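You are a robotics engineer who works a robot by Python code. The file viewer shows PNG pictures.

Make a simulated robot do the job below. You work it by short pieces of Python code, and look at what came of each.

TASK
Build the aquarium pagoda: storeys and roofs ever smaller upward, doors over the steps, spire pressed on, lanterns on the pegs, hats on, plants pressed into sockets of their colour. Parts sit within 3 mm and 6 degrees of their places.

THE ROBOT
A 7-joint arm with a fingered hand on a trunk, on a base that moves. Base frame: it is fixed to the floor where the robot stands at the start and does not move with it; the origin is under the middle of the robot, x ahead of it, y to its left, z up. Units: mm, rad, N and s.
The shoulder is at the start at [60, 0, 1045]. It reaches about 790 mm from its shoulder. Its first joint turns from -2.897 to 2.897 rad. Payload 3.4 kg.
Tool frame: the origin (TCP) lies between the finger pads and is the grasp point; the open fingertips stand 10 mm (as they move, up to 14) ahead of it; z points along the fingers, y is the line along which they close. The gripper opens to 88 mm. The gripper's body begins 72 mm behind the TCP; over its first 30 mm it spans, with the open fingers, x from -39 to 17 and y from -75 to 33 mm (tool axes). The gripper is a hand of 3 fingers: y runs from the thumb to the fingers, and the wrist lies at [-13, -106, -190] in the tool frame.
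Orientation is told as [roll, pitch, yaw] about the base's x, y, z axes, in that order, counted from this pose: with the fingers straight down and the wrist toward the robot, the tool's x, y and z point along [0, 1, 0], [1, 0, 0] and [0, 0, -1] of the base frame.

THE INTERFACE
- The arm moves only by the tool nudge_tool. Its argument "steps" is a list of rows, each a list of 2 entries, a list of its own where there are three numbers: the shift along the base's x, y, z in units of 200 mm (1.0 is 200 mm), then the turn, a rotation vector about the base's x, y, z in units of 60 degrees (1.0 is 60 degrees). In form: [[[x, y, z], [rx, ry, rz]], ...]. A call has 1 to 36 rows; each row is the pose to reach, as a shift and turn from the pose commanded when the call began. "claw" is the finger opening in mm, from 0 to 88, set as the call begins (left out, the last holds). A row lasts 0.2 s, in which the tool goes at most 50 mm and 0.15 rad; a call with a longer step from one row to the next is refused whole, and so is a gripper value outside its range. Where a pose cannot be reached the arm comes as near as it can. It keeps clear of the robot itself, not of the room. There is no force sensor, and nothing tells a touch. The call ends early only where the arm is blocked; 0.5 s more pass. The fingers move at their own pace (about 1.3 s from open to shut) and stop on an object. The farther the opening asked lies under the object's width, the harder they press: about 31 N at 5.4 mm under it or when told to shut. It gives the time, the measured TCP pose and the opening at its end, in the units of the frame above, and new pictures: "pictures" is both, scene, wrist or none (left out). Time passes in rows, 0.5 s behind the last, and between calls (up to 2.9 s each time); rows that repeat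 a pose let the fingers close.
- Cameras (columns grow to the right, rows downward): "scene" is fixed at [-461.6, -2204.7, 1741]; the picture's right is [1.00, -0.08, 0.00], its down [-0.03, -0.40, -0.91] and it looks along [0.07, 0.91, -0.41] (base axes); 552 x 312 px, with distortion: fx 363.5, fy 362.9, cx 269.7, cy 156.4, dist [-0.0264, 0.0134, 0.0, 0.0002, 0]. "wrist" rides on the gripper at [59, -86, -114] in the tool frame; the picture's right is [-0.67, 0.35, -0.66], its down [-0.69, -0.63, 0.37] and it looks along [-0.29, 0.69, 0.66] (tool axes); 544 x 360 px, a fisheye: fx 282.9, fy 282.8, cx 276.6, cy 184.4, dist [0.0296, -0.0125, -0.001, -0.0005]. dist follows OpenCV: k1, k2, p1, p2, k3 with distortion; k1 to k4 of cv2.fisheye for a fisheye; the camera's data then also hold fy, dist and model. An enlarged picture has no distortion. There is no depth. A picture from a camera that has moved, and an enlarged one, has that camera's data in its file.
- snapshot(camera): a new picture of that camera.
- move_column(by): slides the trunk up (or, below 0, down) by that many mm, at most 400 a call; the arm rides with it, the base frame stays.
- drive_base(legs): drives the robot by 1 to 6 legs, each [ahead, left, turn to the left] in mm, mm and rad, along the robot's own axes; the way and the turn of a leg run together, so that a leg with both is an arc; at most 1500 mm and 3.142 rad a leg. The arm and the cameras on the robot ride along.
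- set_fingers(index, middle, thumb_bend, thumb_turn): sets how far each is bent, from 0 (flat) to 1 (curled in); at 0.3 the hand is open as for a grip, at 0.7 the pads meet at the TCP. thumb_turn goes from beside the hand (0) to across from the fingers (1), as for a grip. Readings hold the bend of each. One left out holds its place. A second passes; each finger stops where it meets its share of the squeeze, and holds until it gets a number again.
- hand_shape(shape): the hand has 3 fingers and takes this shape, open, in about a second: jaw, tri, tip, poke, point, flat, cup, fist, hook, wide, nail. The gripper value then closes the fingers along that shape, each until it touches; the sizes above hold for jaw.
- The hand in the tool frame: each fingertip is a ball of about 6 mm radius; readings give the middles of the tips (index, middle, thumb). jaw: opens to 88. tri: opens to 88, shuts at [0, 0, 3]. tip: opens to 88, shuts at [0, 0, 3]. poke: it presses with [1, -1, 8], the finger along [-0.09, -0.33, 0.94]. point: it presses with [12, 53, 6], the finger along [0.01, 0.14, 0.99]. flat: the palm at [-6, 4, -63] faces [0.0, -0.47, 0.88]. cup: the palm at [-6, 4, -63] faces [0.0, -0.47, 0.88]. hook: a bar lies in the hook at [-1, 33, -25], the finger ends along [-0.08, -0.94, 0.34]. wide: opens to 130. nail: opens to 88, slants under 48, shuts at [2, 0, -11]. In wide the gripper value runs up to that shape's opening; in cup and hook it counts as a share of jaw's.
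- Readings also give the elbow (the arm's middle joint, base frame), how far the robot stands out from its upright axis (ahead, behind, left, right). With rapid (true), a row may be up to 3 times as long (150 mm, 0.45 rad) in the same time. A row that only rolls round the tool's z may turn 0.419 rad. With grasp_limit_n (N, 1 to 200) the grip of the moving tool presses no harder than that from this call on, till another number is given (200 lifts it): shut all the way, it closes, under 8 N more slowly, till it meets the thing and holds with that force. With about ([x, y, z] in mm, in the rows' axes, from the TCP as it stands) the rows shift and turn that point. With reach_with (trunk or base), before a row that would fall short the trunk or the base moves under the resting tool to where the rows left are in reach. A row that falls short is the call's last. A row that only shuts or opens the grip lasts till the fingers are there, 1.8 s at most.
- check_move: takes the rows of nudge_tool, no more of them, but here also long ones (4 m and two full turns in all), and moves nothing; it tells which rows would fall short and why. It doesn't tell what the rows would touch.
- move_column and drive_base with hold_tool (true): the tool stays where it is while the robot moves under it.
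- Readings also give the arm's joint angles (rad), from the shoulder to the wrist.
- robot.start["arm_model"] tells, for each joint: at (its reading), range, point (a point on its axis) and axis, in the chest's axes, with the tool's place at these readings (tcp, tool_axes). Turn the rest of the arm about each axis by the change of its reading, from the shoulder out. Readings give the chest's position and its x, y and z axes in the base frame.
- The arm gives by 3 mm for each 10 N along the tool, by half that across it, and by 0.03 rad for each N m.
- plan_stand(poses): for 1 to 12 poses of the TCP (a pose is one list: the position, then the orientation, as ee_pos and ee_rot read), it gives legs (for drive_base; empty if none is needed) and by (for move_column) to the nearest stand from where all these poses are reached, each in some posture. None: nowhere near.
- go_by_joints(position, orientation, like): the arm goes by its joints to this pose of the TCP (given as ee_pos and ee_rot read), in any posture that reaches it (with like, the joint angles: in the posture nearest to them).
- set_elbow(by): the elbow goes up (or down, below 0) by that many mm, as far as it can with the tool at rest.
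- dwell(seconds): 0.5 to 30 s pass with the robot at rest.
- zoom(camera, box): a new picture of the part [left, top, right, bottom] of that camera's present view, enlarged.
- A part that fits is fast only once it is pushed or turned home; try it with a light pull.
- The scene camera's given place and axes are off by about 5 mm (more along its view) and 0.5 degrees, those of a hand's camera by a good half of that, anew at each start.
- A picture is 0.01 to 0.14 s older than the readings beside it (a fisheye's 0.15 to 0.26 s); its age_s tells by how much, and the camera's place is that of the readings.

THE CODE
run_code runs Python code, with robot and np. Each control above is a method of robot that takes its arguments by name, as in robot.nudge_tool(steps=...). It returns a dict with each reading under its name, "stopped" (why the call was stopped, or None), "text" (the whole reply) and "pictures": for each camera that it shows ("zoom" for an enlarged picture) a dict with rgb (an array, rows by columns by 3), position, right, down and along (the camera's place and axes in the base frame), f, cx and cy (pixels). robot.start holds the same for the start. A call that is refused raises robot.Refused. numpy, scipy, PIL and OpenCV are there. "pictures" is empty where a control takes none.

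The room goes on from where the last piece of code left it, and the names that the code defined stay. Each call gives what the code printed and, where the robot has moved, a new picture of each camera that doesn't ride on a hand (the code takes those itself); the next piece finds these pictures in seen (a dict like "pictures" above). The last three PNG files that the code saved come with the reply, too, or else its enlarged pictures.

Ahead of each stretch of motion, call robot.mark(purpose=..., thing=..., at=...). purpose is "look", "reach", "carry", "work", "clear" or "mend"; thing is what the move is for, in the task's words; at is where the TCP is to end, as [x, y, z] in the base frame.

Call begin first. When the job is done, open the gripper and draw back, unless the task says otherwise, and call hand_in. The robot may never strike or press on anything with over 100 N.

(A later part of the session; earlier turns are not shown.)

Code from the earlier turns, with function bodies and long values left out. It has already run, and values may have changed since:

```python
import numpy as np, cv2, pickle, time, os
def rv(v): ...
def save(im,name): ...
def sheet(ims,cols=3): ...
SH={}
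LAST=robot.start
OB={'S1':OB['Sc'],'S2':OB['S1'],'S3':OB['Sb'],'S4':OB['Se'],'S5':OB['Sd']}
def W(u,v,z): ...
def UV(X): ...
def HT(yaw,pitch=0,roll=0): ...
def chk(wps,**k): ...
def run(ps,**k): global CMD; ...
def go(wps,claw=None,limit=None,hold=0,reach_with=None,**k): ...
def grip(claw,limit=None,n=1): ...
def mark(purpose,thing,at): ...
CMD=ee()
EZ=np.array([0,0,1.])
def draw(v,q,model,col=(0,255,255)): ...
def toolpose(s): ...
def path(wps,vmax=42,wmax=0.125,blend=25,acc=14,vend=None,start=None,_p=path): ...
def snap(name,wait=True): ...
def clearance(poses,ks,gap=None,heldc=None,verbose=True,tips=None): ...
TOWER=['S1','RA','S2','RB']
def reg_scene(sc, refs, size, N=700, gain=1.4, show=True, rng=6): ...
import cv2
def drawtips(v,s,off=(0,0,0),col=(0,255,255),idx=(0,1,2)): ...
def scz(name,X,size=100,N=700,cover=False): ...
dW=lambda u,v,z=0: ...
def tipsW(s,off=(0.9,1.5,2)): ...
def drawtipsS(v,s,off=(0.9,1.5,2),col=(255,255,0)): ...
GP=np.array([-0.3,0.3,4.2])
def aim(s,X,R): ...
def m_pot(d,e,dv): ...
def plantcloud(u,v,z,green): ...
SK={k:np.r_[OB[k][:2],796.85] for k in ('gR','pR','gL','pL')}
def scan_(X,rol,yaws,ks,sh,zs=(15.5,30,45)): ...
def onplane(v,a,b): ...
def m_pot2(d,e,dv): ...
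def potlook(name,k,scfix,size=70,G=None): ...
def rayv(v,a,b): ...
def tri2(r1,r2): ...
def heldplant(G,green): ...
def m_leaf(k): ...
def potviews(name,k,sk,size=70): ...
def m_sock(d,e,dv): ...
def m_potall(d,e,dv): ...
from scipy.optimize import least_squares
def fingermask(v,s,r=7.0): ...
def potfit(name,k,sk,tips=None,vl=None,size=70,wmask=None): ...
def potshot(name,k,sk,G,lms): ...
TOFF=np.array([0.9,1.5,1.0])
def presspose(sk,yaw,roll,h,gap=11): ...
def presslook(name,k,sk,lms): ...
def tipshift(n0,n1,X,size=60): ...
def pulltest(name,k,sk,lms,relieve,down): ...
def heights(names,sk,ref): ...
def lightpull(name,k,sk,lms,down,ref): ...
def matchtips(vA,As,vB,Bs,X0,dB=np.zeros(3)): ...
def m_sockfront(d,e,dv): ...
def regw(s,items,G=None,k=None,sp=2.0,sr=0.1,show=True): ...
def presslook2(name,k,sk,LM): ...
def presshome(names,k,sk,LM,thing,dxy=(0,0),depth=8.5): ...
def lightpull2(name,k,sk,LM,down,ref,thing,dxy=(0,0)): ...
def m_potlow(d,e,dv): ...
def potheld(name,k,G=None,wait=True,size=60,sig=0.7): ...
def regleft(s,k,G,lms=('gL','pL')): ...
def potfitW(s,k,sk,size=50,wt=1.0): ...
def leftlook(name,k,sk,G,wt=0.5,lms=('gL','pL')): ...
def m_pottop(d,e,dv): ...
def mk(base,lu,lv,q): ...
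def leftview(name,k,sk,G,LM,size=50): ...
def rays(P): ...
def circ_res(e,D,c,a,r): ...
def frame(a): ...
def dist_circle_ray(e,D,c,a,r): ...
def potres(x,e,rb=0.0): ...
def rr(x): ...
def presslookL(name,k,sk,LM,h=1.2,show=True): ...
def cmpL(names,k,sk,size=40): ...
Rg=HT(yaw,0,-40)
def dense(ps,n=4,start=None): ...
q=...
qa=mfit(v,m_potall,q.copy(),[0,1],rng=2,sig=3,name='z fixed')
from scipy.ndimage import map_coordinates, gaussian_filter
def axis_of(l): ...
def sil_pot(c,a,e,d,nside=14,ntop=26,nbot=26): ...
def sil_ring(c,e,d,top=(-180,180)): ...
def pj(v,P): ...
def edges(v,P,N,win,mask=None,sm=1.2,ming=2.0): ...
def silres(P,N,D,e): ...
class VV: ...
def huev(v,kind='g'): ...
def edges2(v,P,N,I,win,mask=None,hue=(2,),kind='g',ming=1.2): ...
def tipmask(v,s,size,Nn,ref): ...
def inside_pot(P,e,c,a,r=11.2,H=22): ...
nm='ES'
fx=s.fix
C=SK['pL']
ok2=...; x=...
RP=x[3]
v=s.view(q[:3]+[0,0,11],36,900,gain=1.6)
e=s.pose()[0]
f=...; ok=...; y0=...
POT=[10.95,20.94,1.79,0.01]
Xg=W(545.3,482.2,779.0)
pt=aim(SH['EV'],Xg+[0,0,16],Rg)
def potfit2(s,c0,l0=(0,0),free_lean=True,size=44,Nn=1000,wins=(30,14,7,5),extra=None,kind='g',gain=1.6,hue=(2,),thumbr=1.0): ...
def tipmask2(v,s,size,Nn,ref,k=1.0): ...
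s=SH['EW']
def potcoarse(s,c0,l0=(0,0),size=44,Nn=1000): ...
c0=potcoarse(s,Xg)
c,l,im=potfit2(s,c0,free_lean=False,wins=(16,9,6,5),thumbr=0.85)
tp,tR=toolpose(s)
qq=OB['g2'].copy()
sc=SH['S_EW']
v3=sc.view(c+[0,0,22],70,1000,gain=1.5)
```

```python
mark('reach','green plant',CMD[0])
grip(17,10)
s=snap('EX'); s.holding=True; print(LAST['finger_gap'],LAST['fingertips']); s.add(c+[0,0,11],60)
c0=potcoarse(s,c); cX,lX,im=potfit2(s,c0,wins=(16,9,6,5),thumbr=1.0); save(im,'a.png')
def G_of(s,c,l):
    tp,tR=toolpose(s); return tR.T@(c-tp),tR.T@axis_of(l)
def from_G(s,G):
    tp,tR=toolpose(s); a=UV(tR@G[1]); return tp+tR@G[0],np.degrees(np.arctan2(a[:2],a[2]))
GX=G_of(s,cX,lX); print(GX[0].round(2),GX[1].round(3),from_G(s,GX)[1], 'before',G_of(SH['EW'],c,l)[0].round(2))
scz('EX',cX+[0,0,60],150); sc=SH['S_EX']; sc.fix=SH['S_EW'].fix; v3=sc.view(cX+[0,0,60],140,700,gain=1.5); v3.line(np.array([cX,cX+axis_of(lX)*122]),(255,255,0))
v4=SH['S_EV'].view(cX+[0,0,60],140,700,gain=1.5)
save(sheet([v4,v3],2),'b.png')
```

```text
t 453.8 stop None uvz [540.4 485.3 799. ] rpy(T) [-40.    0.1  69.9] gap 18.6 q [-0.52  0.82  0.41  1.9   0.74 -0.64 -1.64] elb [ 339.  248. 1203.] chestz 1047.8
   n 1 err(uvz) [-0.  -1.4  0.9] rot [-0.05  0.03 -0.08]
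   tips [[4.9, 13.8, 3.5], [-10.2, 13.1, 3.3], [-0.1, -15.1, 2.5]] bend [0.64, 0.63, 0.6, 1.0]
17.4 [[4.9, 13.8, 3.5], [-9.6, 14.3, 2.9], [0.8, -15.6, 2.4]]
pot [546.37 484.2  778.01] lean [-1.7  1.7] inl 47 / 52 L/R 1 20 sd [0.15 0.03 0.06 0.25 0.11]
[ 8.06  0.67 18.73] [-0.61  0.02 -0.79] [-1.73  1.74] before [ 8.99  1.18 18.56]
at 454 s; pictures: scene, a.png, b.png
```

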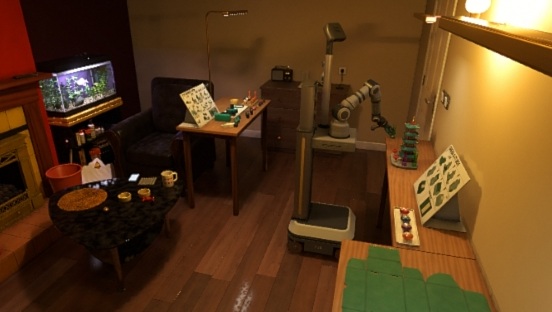

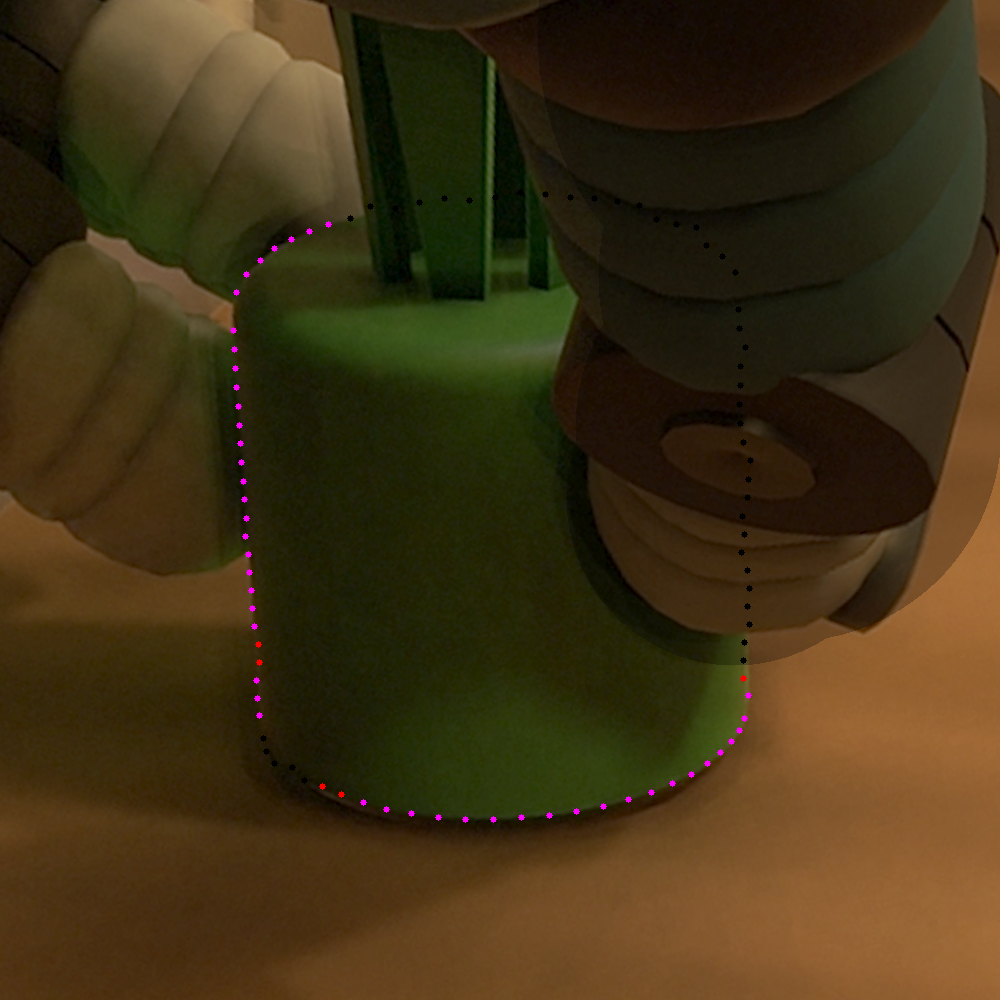

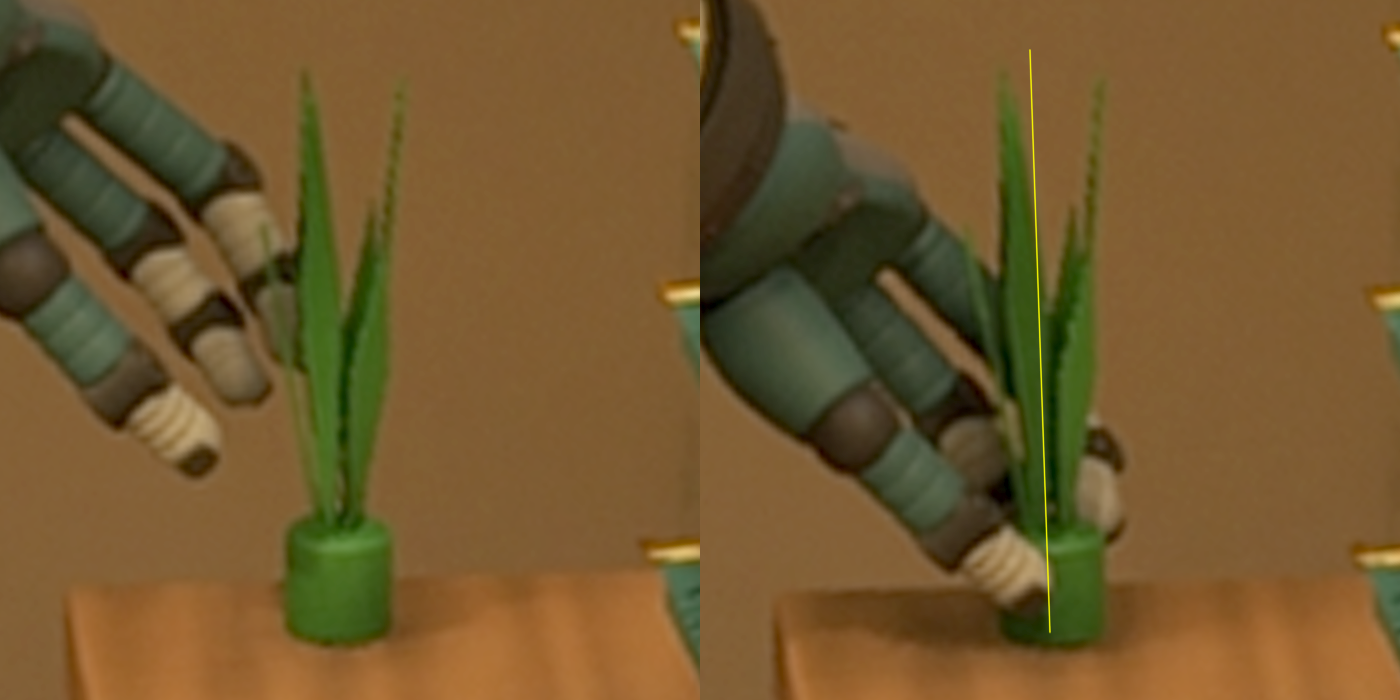

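```python
def Rfor(G,yaw,roll=-40,lean=(0,0)):
    R=HT(yaw,0,roll); a=R@G[1]; b=axis_of(lean); c_=np.cross(a,b); return rv(c_/max(np.linalg.norm(c_),1e-9)*np.arctan2(np.linalg.norm(c_),a@b))@R
def Gfull(G):
    a=G[1]; b1,b2=frame(a); return G[0],np.c_[b1,b2,a]
held=heldplant(Gfull(GX),True)
p_,R_=CMD
for yaw in (-8,-12,-16):
    Re=Rfor(GX,yaw); Xe=SK['gL']+dW(-0.5,-0.3,16.5); pe=Xe-Re@GX[0]+dW(-0.5,1.0,-0.5)
    wa=(p_+dW(2,-3,32),R_)
    wb=((p_+pe)/2+dW(10,10,25),Rfor(GX,(70+yaw)/2-6))
    wc=(pe+dW(-3,32,10),Rfor(GX,yaw+2))
    wps=[wa,wb,wc,(pe,Re)]
    ps=path(wps,vmax=150); D=dense(ps,2)
    r=clearance(D,TOWER+['l1','l2','tip','in_pL'],gap=20,heldc=held,verbose=False)
    print(yaw,len(ps),{k:v_ for k,v_ in r.items() if v_[0]<45})
    print('  low',{k:v_ for k,v_ in clearance([(pe-[0,0,13],Re)],TOWER+['in_pL'],gap=36,heldc=held,verbose=False).items() if v_[0]<30})
    chk(wps+[(pe-[0,0,13],Re)])
```

```text
-8 23 {'RA': (25.1, 'finger', 45), 'RB': (29.4, 'held', 45), 'RD': (27.8, 'held', 45), 'in_pL': (23.5, 'finger', 45), 'table': (5.4, 'held', 0)}
  low {'RA': (26.1, 'finger', 0), 'RB': (27.4, 'held', 0), 'RD': (28.7, 'held', 0), 'in_pL': (16.5, 'finger', 0), 'table': (20.4, 'held', 0)}
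16 rows: every row is in reach
fingertips at the last pose, as now bent (base frame): [[663.0, -84.0, 815.0], [659.0, -94.0, 823.0], [636.0, -73.0, 818.0]]
-12 24 {'RA': (24.3, 'finger', 47), 'RB': (29.5, 'held', 47), 'RD': (28.0, 'held', 47), 'in_pL': (25.4, 'finger', 47), 'table': (5.2, 'held', 0)}
  low {'RA': (24.7, 'finger', 0), 'RB': (27.5, 'held', 0), 'RD': (28.9, 'held', 0), 'in_pL': (17.7, 'finger', 0), 'table': (20.4, 'held', 0)}
16 rows: every row is in reach
fingertips at the last pose, as now bent (base frame): [[663.0, -85.0, 815.0], [658.0, -94.0, 823.0], [636.0, -72.0, 818.0]]
-16 24 {'RA': (23.6, 'finger', 47), 'RB': (29.4, 'held', 47), 'RD': (27.8, 'held', 47), 'in_pL': (27.2, 'finger', 47), 'table': (5.5, 'held', 0)}
  low {'RA': (23.3, 'finger', 0), 'RB': (27.4, 'held', 0), 'RD': (28.7, 'held', 0), 'in_pL': (18.7, 'finger', 0), 'table': (20.4, 'held', 0)}
17 rows: every row is in reach
fingertips at the last pose, as now bent (base frame): [[663.0, -85.0, 815.0], [657.0, -95.0, 823.0], [637.0, -71.0, 818.0]]
at 454 s; pictures: scene
```

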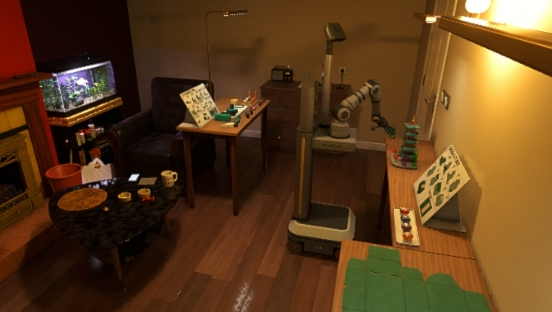

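```python
yaw=-10
Re=Rfor(GX,yaw); Xe=SK['gL']+dW(-0.5,-0.3,16.5); pe=Xe-Re@GX[0]+dW(-0.5,1.0,-0.5)
wa=(p_+dW(2,-3,32),R_); wb=((p_+pe)/2+dW(10,10,25),Rfor(GX,(70+yaw)/2-6)); wc=(pe+dW(-3,32,10),Rfor(GX,yaw+2))
mark('carry','green plant',pe-[0,0,12])
go([wa,wb,wc,(pe,Re)],vmax=150)
def ringfit(s,c0,pot=None,size=48,Nn=1000,wins=(40,16,8,5),gain=1.6):
    e=s.pose()[0]; v=s.view(c0+[0,0,6],size,Nn,gain=gain); mk_=tipmask2(v,s,size,Nn,c0+[0,0,6],1.15); x=np.zeros(3); RD_=[14.7,8.96]
    for win in wins:
        P,N,I=sil_ring(c0+x,e,RD_); D,ok,px=edges(v,P,N,win,mk_,ming=1.2)
        if pot is not None: ok&=~inside_pot(P,e,pot[0],axis_of(pot[1]),r=11.7)
        if win>20: ok&=(I!=1)
        f=lambda y: np.r_[silres(*sil_ring(c0+y,e,RD_)[:2],D,e)[ok]/0.04,y/(8 if win<20 else 0.7)]
        o=least_squares(f,x,loss='cauchy',f_scale=max(1,win/4)); x=o.x
    r=silres(*sil_ring(c0+x,e,RD_)[:2],D,e); inl=ok&(abs(r)<0.08); im=np.array(v.im).copy()
    for p,k_,i_ in zip(px,ok,inl): cv2.circle(im,(int(p[0]),int(p[1])),3,(255,0,255) if i_ else ((255,0,0) if k_ else (0,0,0)),-1)
    print('ring',UV(c0+x).round(2),'inl',inl.sum(),'/',ok.sum(),'sd',np.sqrt(np.diag(np.linalg.inv(o.jac.T@o.jac))).round(2))
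    return c0+x,im
s=snap('EY'); s.holding=True; print(LAST['finger_gap'],LAST['fingertips'])
s.add(SK['gL']+[0,0,8],56); s.add(SK['gL']+[0,0,27],56)
c0,l0=from_G(s,GX); print(UV(c0-SK['gL']).round(1),l0.round(1))
v=s.view(SK['gL']+[0,0,18],70,1000,gain=1.8); save(v.im,'a.png')
```

```text
t 459.5 stop None uvz [640.8 141.9 831.8] rpy(T) [-37.8  -0.9 -10. ] gap 17.0 q [-0.18  0.75  0.17  1.76  1.66 -0.91 -1.73] elb [ 359.  173. 1218.] chestz 1048.6
   n 24 err(uvz) [ 1.7 -2.  -0.8] rot [-0.1   0.09  0.07]
17.0 [[4.9, 13.1, 3.6], [-9.6, 14.3, 2.9], [0.9, -16.7, 1.8]]
[ 0.6 -1.  16.2] [0.1 0. ]
at 460 s; pictures: scene, a.png
```

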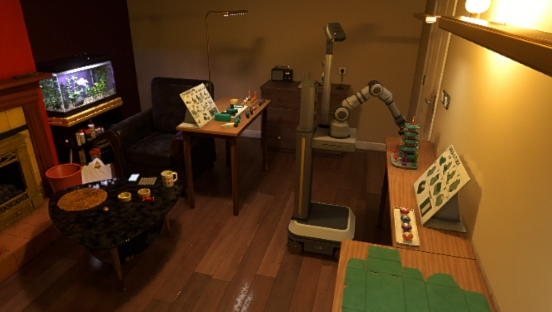

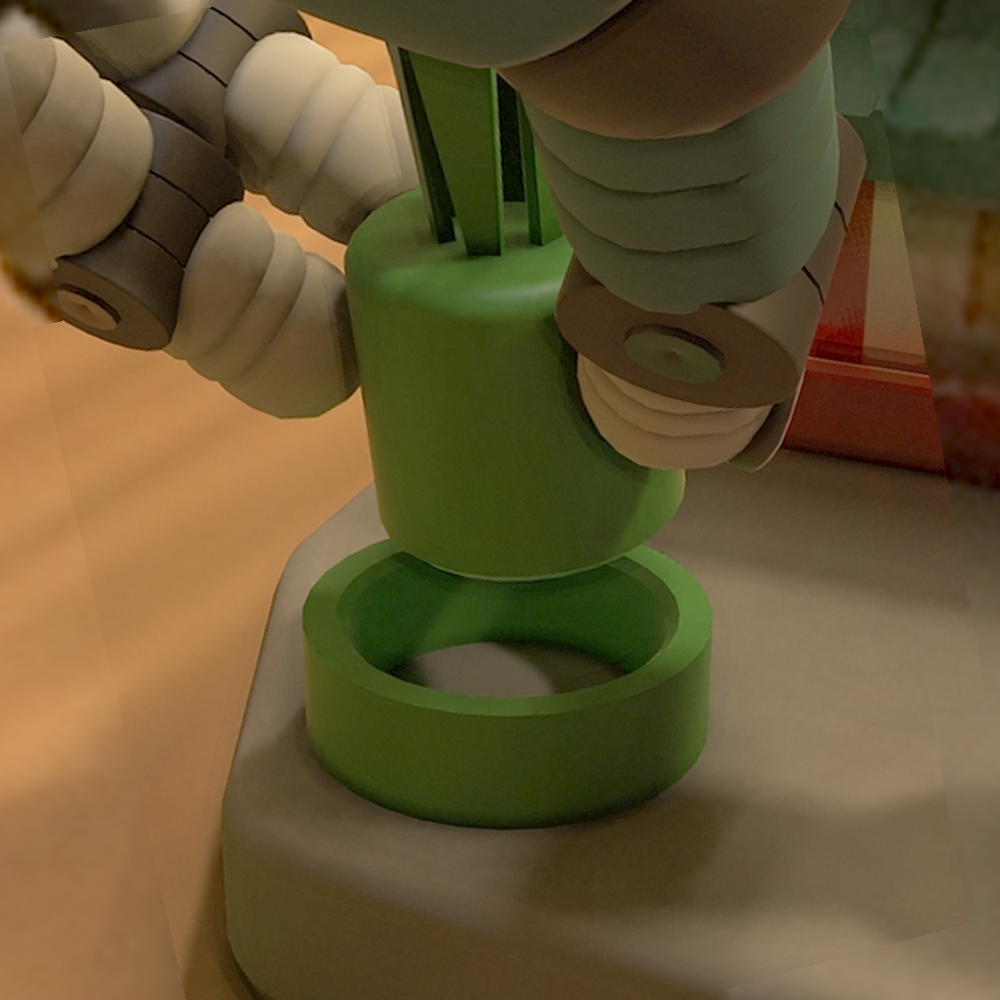

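```python
s=SH['EY']
cc=potcoarse(s,c0,l0=(3,3))
cY,lY,im=potfit2(s,cc,l0=(3,3),wins=(19,12,7,5),hue=(),gain=1.8)
rY,im2=ringfit(s,SK['gL'],pot=(cY,lY),gain=1.8)
print('rel',UV(cY-rY).round(2),'cam',UV(s.pose()[0]-rY).round(0))
save(im,'a.png'); save(im2,'b.png')
```

```text
pot [639.66 133.84 813.2 ] lean [ 0.8 10.5] inl 50 / 55 L/R 0 22 sd [0.03 0.19 0.1  0.23 0.34]
ring [639.92 137.39 796.85] inl 79 / 85 sd [0.01 0.07 0.04]
rel [-0.26 -3.55 16.35] cam [-64. 134.  89.]
at 460 s; pictures: a.png, b.png
```

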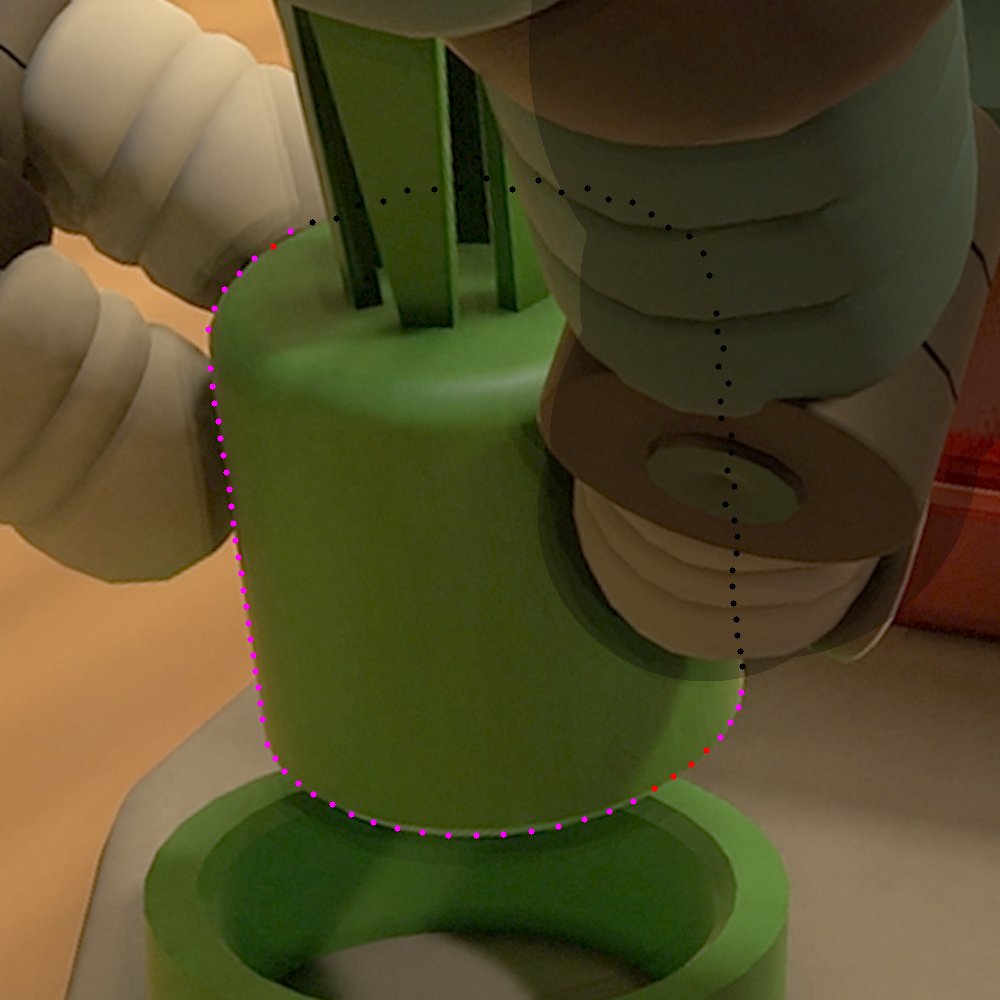

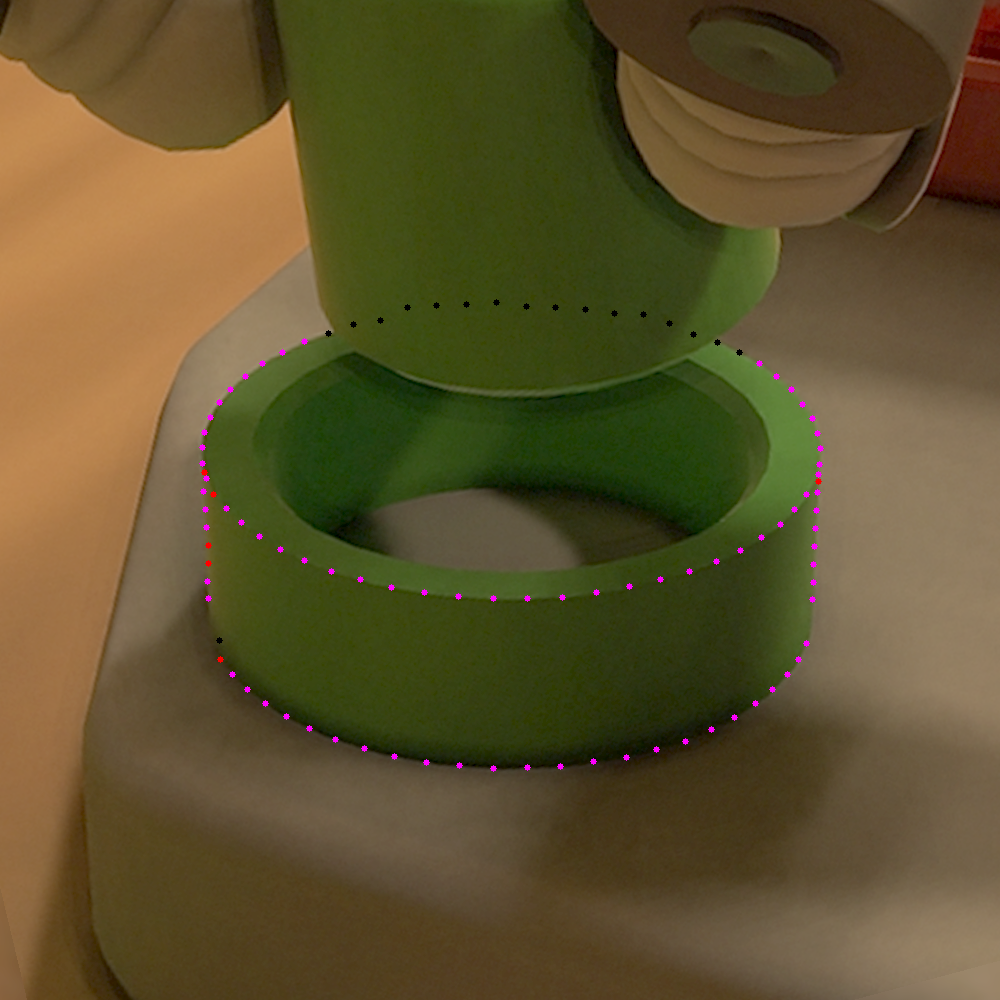

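```python
def corr2(s,c,l,X,lean=(0,0)):
    a=axis_of(l); b=axis_of(lean); c_=np.cross(a,b); D=rv(c_/max(np.linalg.norm(c_),1e-9)*np.arctan2(np.linalg.norm(c_),a@b))
    tp,tR=toolpose(s); return X+D@(tp-c)+(s.cmd[0]-tp),D@s.cmd[1]
GY=G_of(s,cY,lY); held=heldplant(Gfull(GY),True)
tg=corr2(s,cY,lY,rY+[0,0,12.2],lean=(0,-0.5)); print(UV(tg[0]).round(1),UV(CMD[0]).round(1))
print({k:v_ for k,v_ in clearance([tg,(tg[0]-[0,0,9],tg[1])],TOWER+['in_pL'],gap=28,heldc=held,verbose=False).items() if v_[0]<30})
mark('carry','green plant',tg[0]-[0,0,8])
go([tg],vmax=25)
def look3(name,G,r0,hue=()):
    s=snap(name); s.holding=True; print(LAST['finger_gap'],LAST['fingertips'])
    c0,l0=from_G(s,G); s.add(r0+[0,0,7],56); s.add(c0+[0,0,11],56)
    c,l,im=potfit2(s,c0,l0=tuple(l0),wins=(19,12,7,5),hue=hue,gain=1.8)
    r,im2=ringfit(s,r0,pot=(c,l),gain=1.8)
    print('rel',UV(c-r).round(2),'as gripped',UV(c0-r).round(2),l0.round(1)); save(im,'a.png'); save(im2,'b.png')
    return s,c,l,r
s,cZ,lZ,rZ=look3('EZ_',GY,rY)
```

```text
[639.1 143.6 829.7] [639.1 143.9 832.6]
{'RA': (22.9, 'finger', 0), 'RB': (26.9, 'held', 1), 'RD': (27.1, 'held', 0), 'in_pL': (20.1, 'finger', 1), 'table': (20.2, 'held', 1)}
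t 461.1 stop None uvz [639.3 141.6 830.5] rpy(T) [-26.8   0.2 -10. ] gap 17.0 q [-0.09  0.67  0.19  1.83  1.68 -0.72 -1.69] elb [ 350.  155. 1232.] chestz 1048.6
   n 4 err(uvz) [ 0.2 -1.9  0.8] rot [-0.05  0.04  0.09]
17.0 [[4.9, 13.1, 3.6], [-9.6, 14.3, 2.9], [0.9, -16.7, 1.8]]
pot [640.09 137.59 810.31] lean [ 1.9 -3.5] inl 46 / 52 L/R 0 20 sd [0.03 0.13 0.08 0.16 0.24]
ring [640.56 136.81 797.58] inl 71 / 79 sd [0.01 0.08 0.07]
rel [-0.48  0.78 12.73] as gripped [-0.31  0.53 12.87] [ 0.1 -0.5]
at 462 s; pictures: scene, a.png, b.png
```

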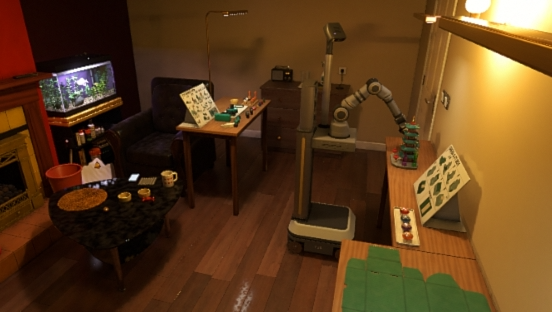

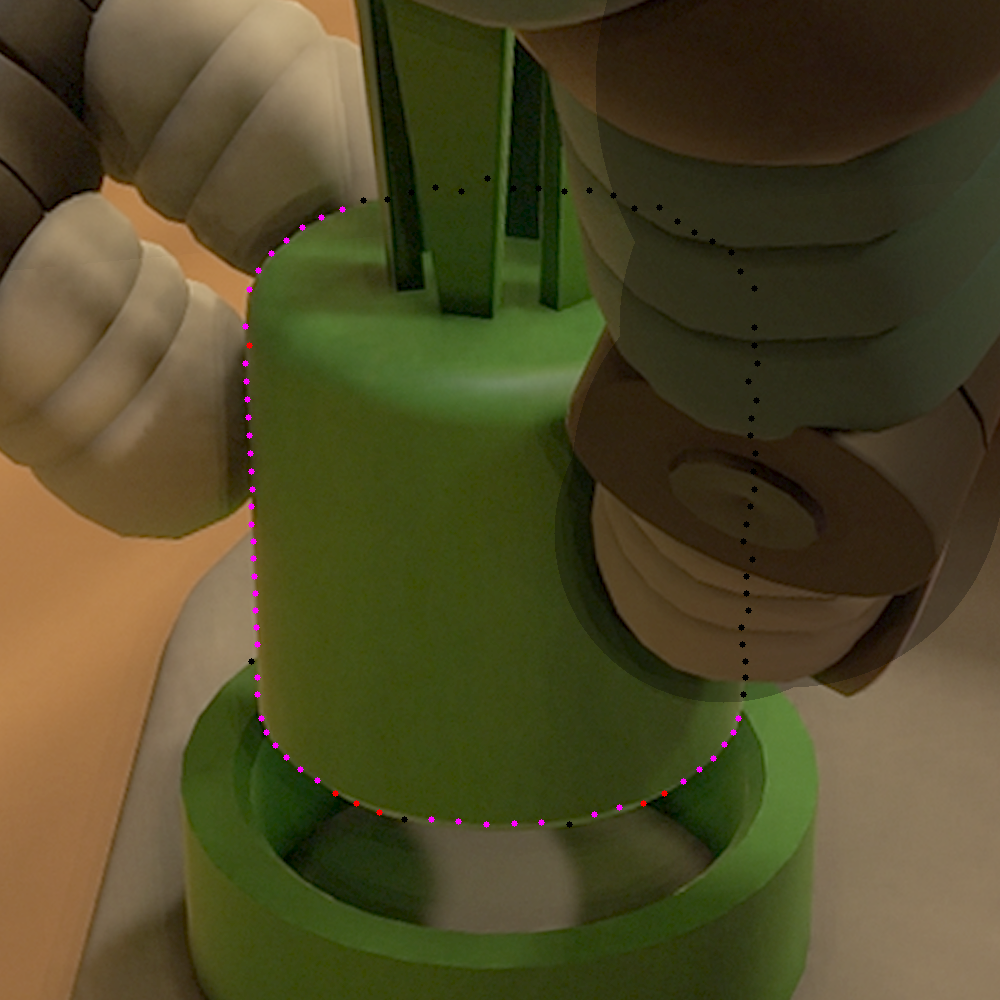

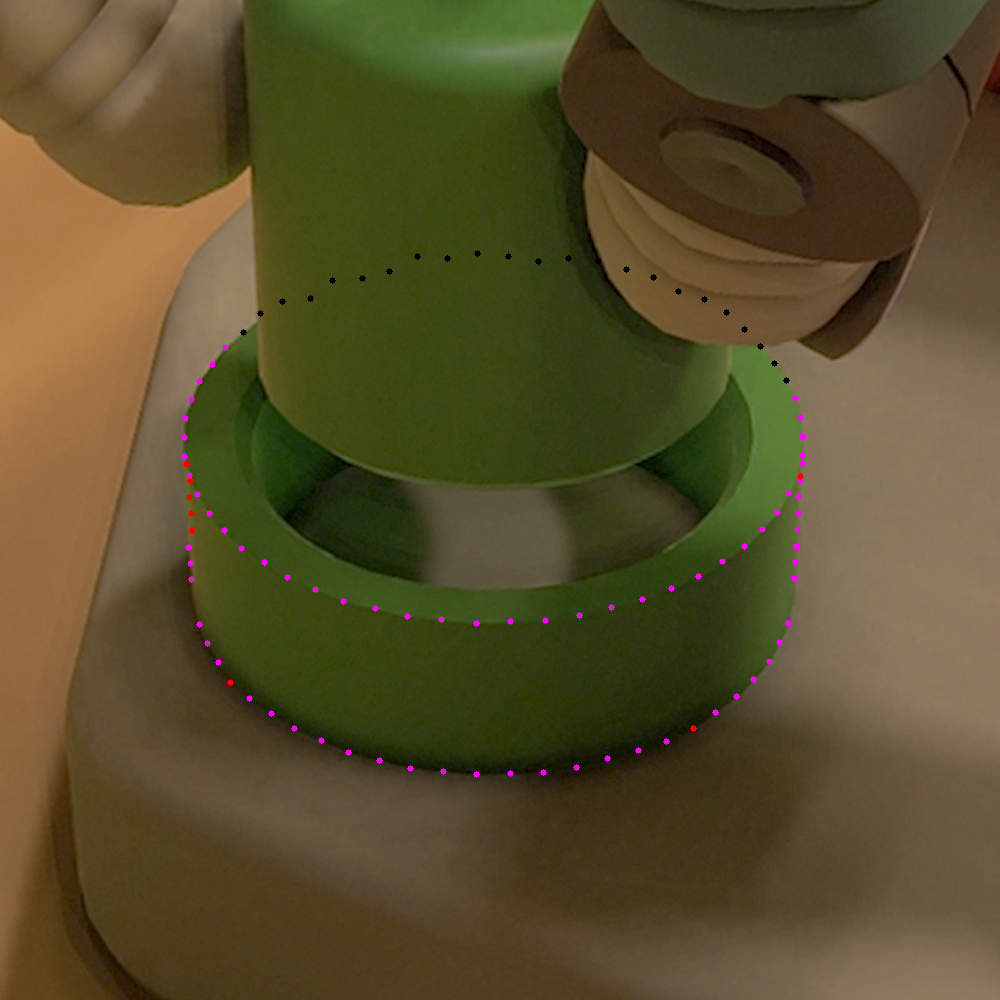

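```python
GZ=G_of(s,cZ,lZ)
p_,R_=CMD; d=dW(0.4,-0.6,0)
mark('carry','green plant',p_+d-[0,0,8.6])
run([(p_+d-[0,0,z],R_) for z in (1.2,3,5,7,8.6)])
s=snap('FA'); s.holding=True; print(LAST['finger_gap'],LAST['fingertips'])
c0,l0=from_G(s,GZ); s.add(rZ+[0,0,12],60)
r,im2=ringfit(s,rZ,pot=(c0,l0),gain=1.8)
c,l,im=potfit2(s,c0,l0=tuple(l0),wins=(19,12,7,5),hue=(),gain=1.8,extra=lambda P,I,px:(I!=2)&(P[:,2]-r[2]>12))
print('rel',UV(c-r).round(2),'as gripped',UV(c0-r).round(2),l0.round(1)); save(im,'a.png')
```

```text
t 463.0 stop None uvz [639.5 142.8 821.4] rpy(T) [-26.8   0.3 -10. ] gap 17.0 q [-0.09  0.7   0.18  1.82  1.66 -0.71 -1.66] elb [ 352.  154. 1229.] chestz 1048.6
   n 5 err(uvz) [ 0.1 -0.2  0.3] rot [-0.03  0.15  0.09]
17.0 [[4.9, 13.1, 3.6], [-9.6, 14.3, 2.9], [0.9, -16.7, 1.8]]
ring [639.56 137.82 797.51] inl 58 / 65 sd [0.02 0.1  0.08]
pot [638.73 139.57 802.43] lean [ 1.3 -3.1] inl 22 / 23 L/R 0 15 sd [1.25 5.41 2.91 0.7  1.17]
rel [-0.84  1.76  4.92] as gripped [0.03 0.28 3.98] [ 1.8 -3.5]
at 463 s; pictures: scene, a.png
```

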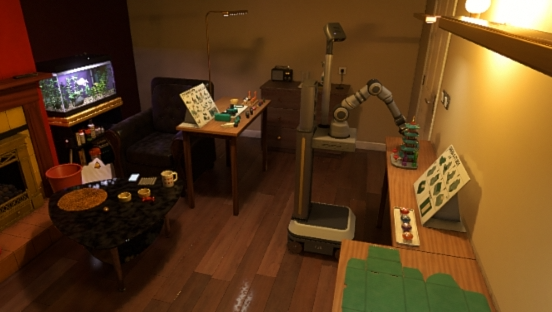

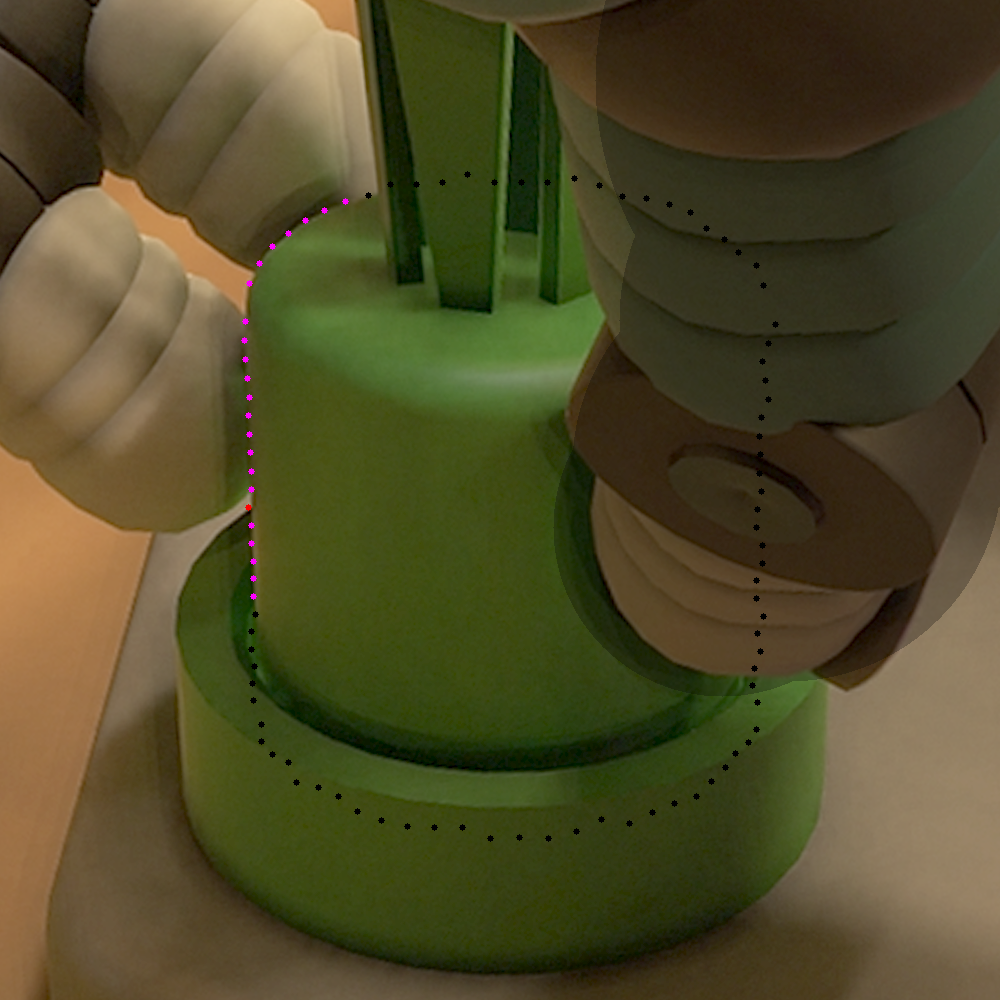

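```python
T=np.array([CMD[0]+CMD[1]@np.array(t) for t in ([5,13.5,3.3],[-9.2,14,3.0],[0.4,-16.2,2.3])])
A=2*(T[1:,:2]-T[0,:2]); b=(T[1:,:2]**2).sum(1)-(T[0,:2]**2).sum(); cxy=np.linalg.solve(A,b); print('circle r',np.linalg.norm(T[:,:2]-cxy,axis=1).round(1))
ctr=np.r_[cxy,SK['gL'][2]]; print('grip centre in commanded frame - SK',UV(ctr-SK['gL']).round(1))
pp,Rp,pit=presspose('gL',-10,-31,22+1.3+5.5+1.5)
D1=(ctr-SK['gL'])+Rp@TOFF; print('DOFF by touch',UV(D1).round(1),'pit',pit)
print([UV(t-SK['gL']).round(1) for t in tipsW(s,TOFF)],'cmd-tool',UV(CMD[0]-toolpose(s)[0]).round(1))
print(clearance([(pp,Rp),(pp-[0,0,12],Rp)],TOWER+['in_pL','in_gL'],gap=28,verbose=False))
```

```text
circle r [15.8 15.8 15.8]
grip centre in commanded frame - SK [-2.1  1.2  0. ]
DOFF by touch [-0.4  1.2 -1.1] pit 8.0
[array([15.2,  4.8, 18.8]), array([14.3, -7.8, 26. ]), array([-14.6,   7.3,  22.4])] cmd-tool [-1.1  0.6 -1.4]
{'S1': (44.5, 'finger', 1), 'RA': (16.8, 'finger', 0), 'S2': (49.0, 'finger', 0), 'RB': (36.9, 'finger', 0), 'S3': (72.5, 'finger', 0), 'RD': (61.0, 'finger', 0), 'S4': (91.9, 'palm', 0), 'RC': (80.1, 'flange', 0), 'S5': (109.1, 'flange', 0), 'RT': (109.4, 'flange', 0), 'in_pL': (16.3, 'finger', 1), 'in_gL': (-2.0, 'palm', 0), 'wall': (131.0, 'finger', 1), 'table': (28.0, 'finger', 1)}
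at 463 s; pictures: none, as the robot has not moved
```

```python
pp,Rp,pit=presspose('gL',-10,-35,22+1.3+5.5+1.5); DOFF=dW(-0.8,1.1,-0.9)
print(pit,{k:v_ for k,v_ in clearance([(pp,Rp),(pp-[0,0,12],Rp)],TOWER+['in_pL','in_gL'],gap=28,verbose=False).items() if v_[0]<30})
mark('carry','green plant',CMD[0])
grip(29,10)
s=snap('FB'); s.holding=True; s.add(rZ+[0,0,12],60)
def seated(s,r0,h0=1.2,kind='g',show='a.png'):
    r,im2=ringfit(s,r0,pot=(r0+[0,0,h0],(0,0)),gain=1.8); e=s.pose()[0]
    v=s.view(r+[0,0,13],44,1000,gain=1.8); mk_=tipmask2(v,s,44,1000,r+[0,0,13],1.05); x=np.r_[0,0,h0]
    geo=lambda y: sil_pot(r+dW(*y)+[0,0,0.95],EZ,e,POT,nside=22)
    for win in (30,12,6):
        P,N,I=geo(x); D,ok,px=edges(v,P,N,win,mk_,ming=1.0); ok&=(I!=2)&(P[:,2]-r[2]>13)&~((I==1)&(abs(px[:,0]-500)<150))
        f=lambda y: np.r_[silres(*geo(y)[:2],D,e)[ok]/0.04,y[:2]/0.08,(y[2]-h0)/2]
        o=least_squares(f,x,loss='cauchy',f_scale=max(1,win/4)); x=o.x
    rs=silres(*geo(x)[:2],D,e); inl=ok&(abs(rs)<0.08); im=np.array(v.im).copy()
    for p,k_,i_ in zip(px,ok,inl): cv2.circle(im,(int(p[0]),int(p[1])),3,(255,0,255) if i_ else ((255,0,0) if k_ else (0,0,0)),-1)
    print('pot in ring',x.round(2),'inl',inl.sum(),'/',ok.sum())
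    if show: save(im,show)
    return r,x,im
r,x,im=seated(s,r)
```

```text
8.75 {'RA': (17.4, 'finger', 0), 'in_pL': (16.5, 'finger', 1), 'in_gL': (2.2, 'finger', 1), 'table': (27.9, 'finger', 1)}
t 464.6 stop None uvz [639.5 142.6 821.5] rpy(T) [-26.9   0.3  -9.8] gap 27.5 q [-0.09  0.7   0.18  1.82  1.66 -0.71 -1.66] elb [ 352.  154. 1229.] chestz 1048.6
   n 1 err(uvz) [-0.  -0.3  0.4] rot [-0.14  0.17  0.26]
   tips [[5.2, 21.0, 4.0], [-8.7, 20.6, 3.0], [-0.3, -21.0, 2.1]] bend [0.56, 0.57, 0.58, 1.0]
ring [639.56 137.87 797.61] inl 54 / 65 sd [0.02 0.1  0.08]
pot in ring [0.15 0.04 1.26] inl 19 / 20
at 465 s; pictures: scene, a.png
```

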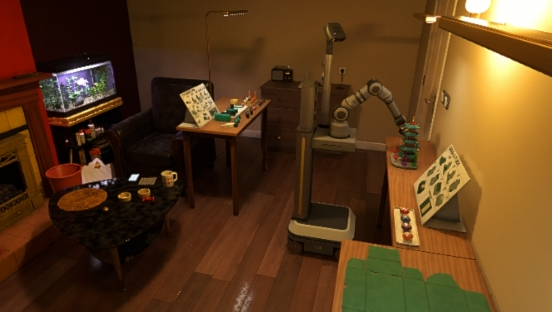

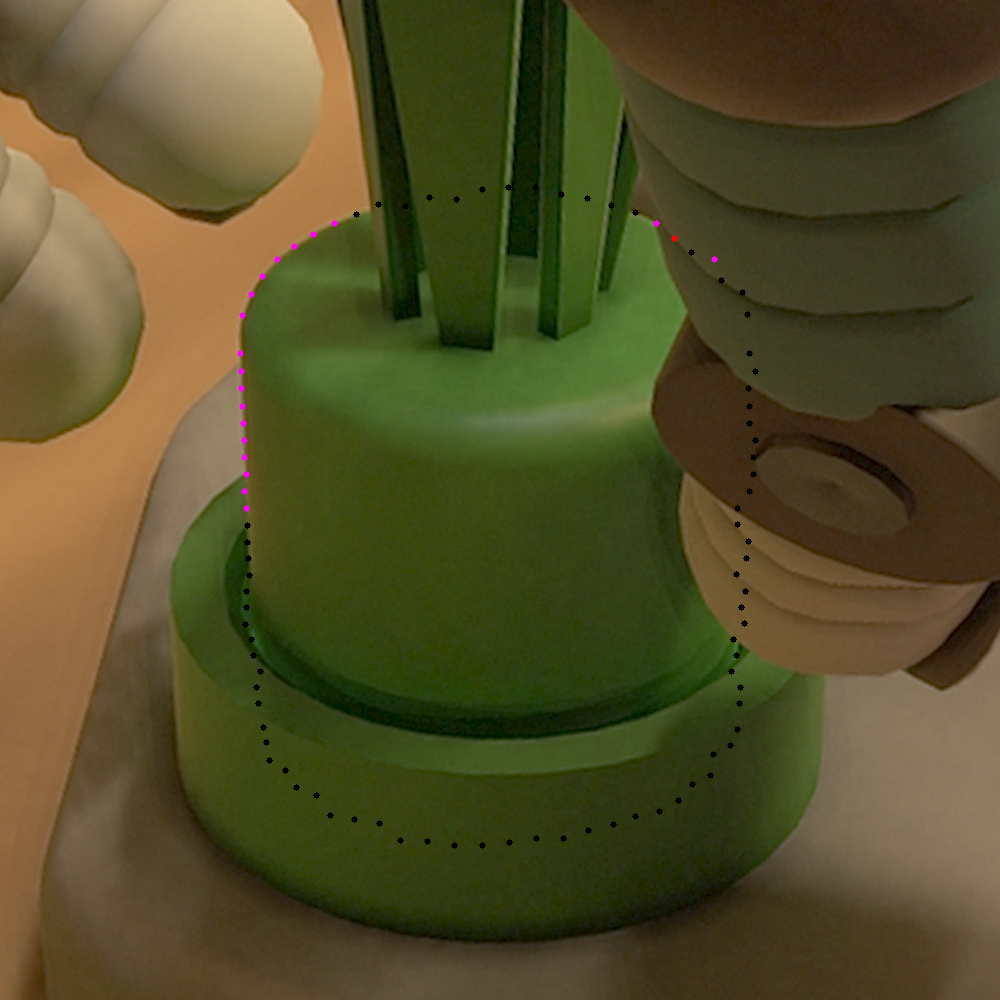

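```python
mark('work','green plant',pp+DOFF)
go([(pp+DOFF,Rp)],vmax=50)
grip(11,10)
s=snap('FC'); s.holding=True; s.add(r+[0,0,16],66); print(LAST['fingertips'])
r1,x,im=seated(s,r,show=None)
v=s.view(r1+[0,0,20],56,1000,gain=1.8); drawtips(v,s,TOFF,(255,255,0)); save(sheet([v],1),'a.png')
print([UV(t-r1).round(1) for t in tipsW(s,TOFF)],'give',UV(np.array(LAST['ee_pos'])-CMD[0]).round(1))
```

```text
t 466.6 stop None uvz [638.4 137.4 831.5] rpy(T) [-35.2  -8.9  -9.8] gap 27.4 q [-0.22  0.72  0.12  1.88  1.47 -0.89 -1.43] elb [ 353.  179. 1221.] chestz 1048.6
   n 6 err(uvz) [ 0.8 -1.6  0.3] rot [-0.2  -0.1   0.14]
t 468.0 stop None uvz [638.5 137.4 831.5] rpy(T) [-35.2  -8.9  -9.8] gap 10.8 q [-0.22  0.72  0.12  1.88  1.47 -0.89 -1.43] elb [ 353.  179. 1221.] chestz 1048.6
   n 1 err(uvz) [ 0.9 -1.5  0.3] rot [-0.2  -0.1   0.14]
   tips [[5.3, 9.3, 3.3], [-8.9, 10.8, 2.0], [0.0, -10.1, 1.9]] bend [0.67, 0.67, 0.65, 1.0]
[[5.3, 9.3, 3.3], [-8.8, 9.4, 3.4], [-0.4, -11.1, 1.3]]
ring [639.31 136.61 797.54] inl 70 / 78 sd [0.02 0.09 0.06]
pot in ring [0.1  0.07 1.85] inl 14 / 26
[array([10.6,  1.2, 29.2]), array([  7.5, -10.1,  37.2]), array([-10.6,   1.3,  30.9])] give [ 0.9 -1.5  0.3]
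at 469 s; pictures: scene, a.png
```

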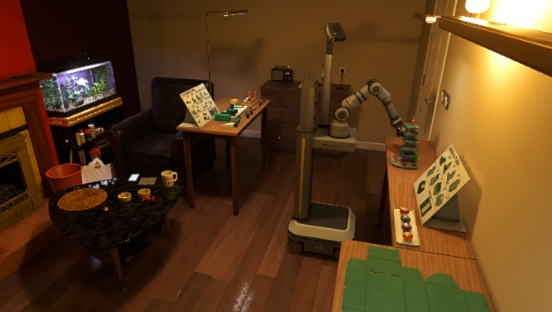

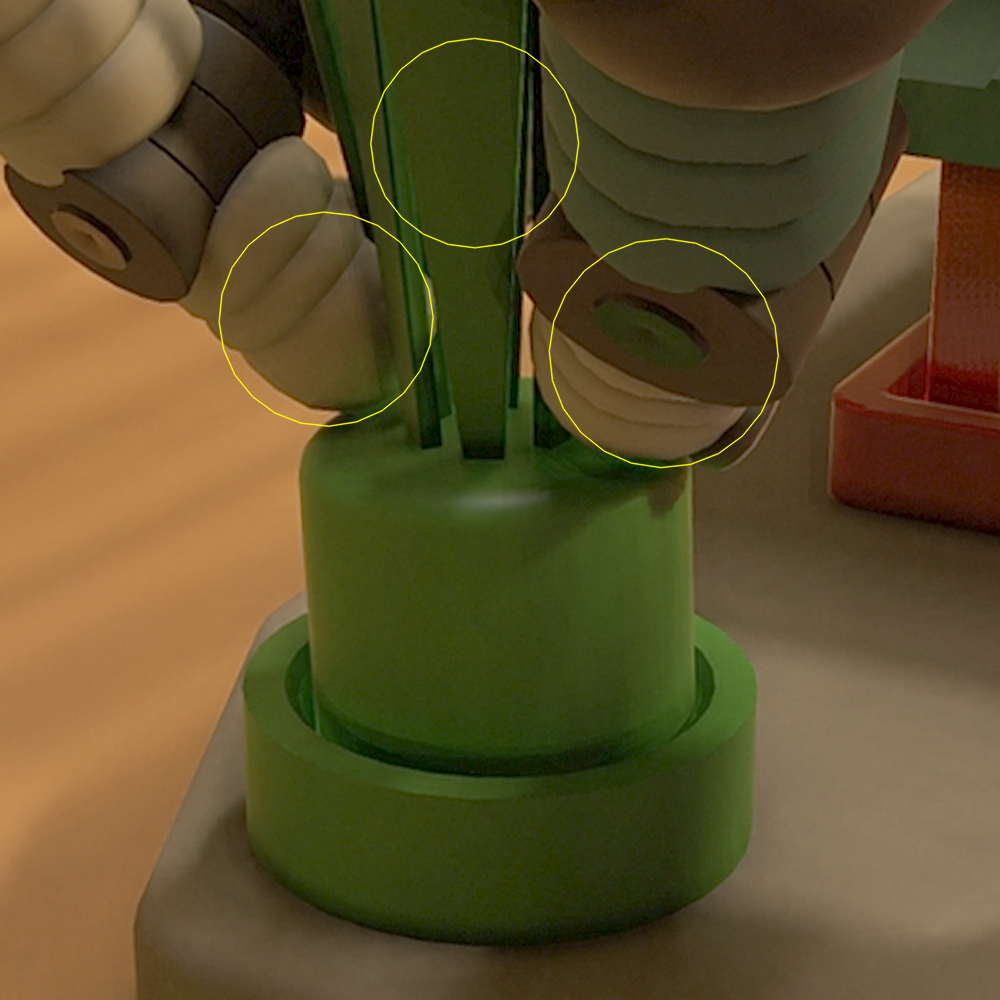

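```python
p_,R_=CMD; depth=8.5
mark('work','green plant',p_-[0,0,depth])
run([(p_+dW(-0.2,0,-d*depth/8.5),R_) for d in (2,4,5.8,7.3,8.5)])
s=snap('FD'); s.holding=True; s.add(r1+[0,0,16],60); print(LAST['fingertips'],'give',UV(np.array(LAST['ee_pos'])-CMD[0]).round(1))
_=seated(s,r1,h0=0.2,show='a.png')
p_,R_=CMD
run([(p_+[0,0,d],R_) for d in (3,6,8)])
grip(28)
s=snap('FE'); s.holding=True; s.add(r1+[0,0,16],60)
r2,x,im=seated(s,r1,h0=0.2,show='b.png')
print([UV(t-r2).round(1) for t in tipsW(s,TOFF)])
```

```text
t 469.8 stop None uvz [638.5 138.9 828.1] rpy(T) [-35.1  -9.1 -10. ] gap 10.9 q [-0.22  0.74  0.12  1.87  1.46 -0.89 -1.42] elb [ 353.  178. 1218.] chestz 1049.6
   n 5 err(uvz) [ 1.1 -0.   5.4] rot [-0.18 -0.33 -0.03]
[[5.3, 9.3, 3.3], [-8.9, 11.3, 2.7], [-0.8, -12.4, 2.2]] give [1.2 0.1 5.3]
ring [639.26 136.94 795.86] inl 72 / 80 sd [0.01 0.08 0.05]
pot in ring [-0.01 -0.01 -0.16] inl 17 / 18
t 471.1 stop None uvz [639.  138.3 831.9] rpy(T) [-35.1  -8.9  -9.8] gap 11.0 q [-0.22  0.72  0.12  1.88  1.47 -0.89 -1.43] elb [ 356.  179. 1222.] chestz 1048.0
   n 3 err(uvz) [ 1.6 -0.6  1.2] rot [-0.14 -0.11  0.2 ]
t 472.5 stop None uvz [639.  138.3 832.3] rpy(T) [-35.1  -8.9  -9.8] gap 27.8 q [-0.22  0.72  0.12  1.88  1.47 -0.89 -1.43] elb [ 356.  179. 1222.] chestz 1048.1
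   n 1 err(uvz) [ 1.6 -0.6  1.6] rot [-0.14 -0.11  0.2 ]
   tips [[4.2, 19.3, 3.5], [-9.5, 19.8, 3.3], [-0.2, -20.8, 1.7]] bend [0.57, 0.58, 0.57, 1.0]
ring [639.82 136.54 796.55] inl 77 / 81 sd [0.01 0.08 0.04]
pot in ring [-0.01 -0.03 -0.09] inl 26 / 26
[array([20.5, -1.7, 30.5]), array([ 17.8, -12.5,  38.5]), array([-19.6,   2.6,  28.3])]
at 473 s; pictures: scene, a.png, b.png
```

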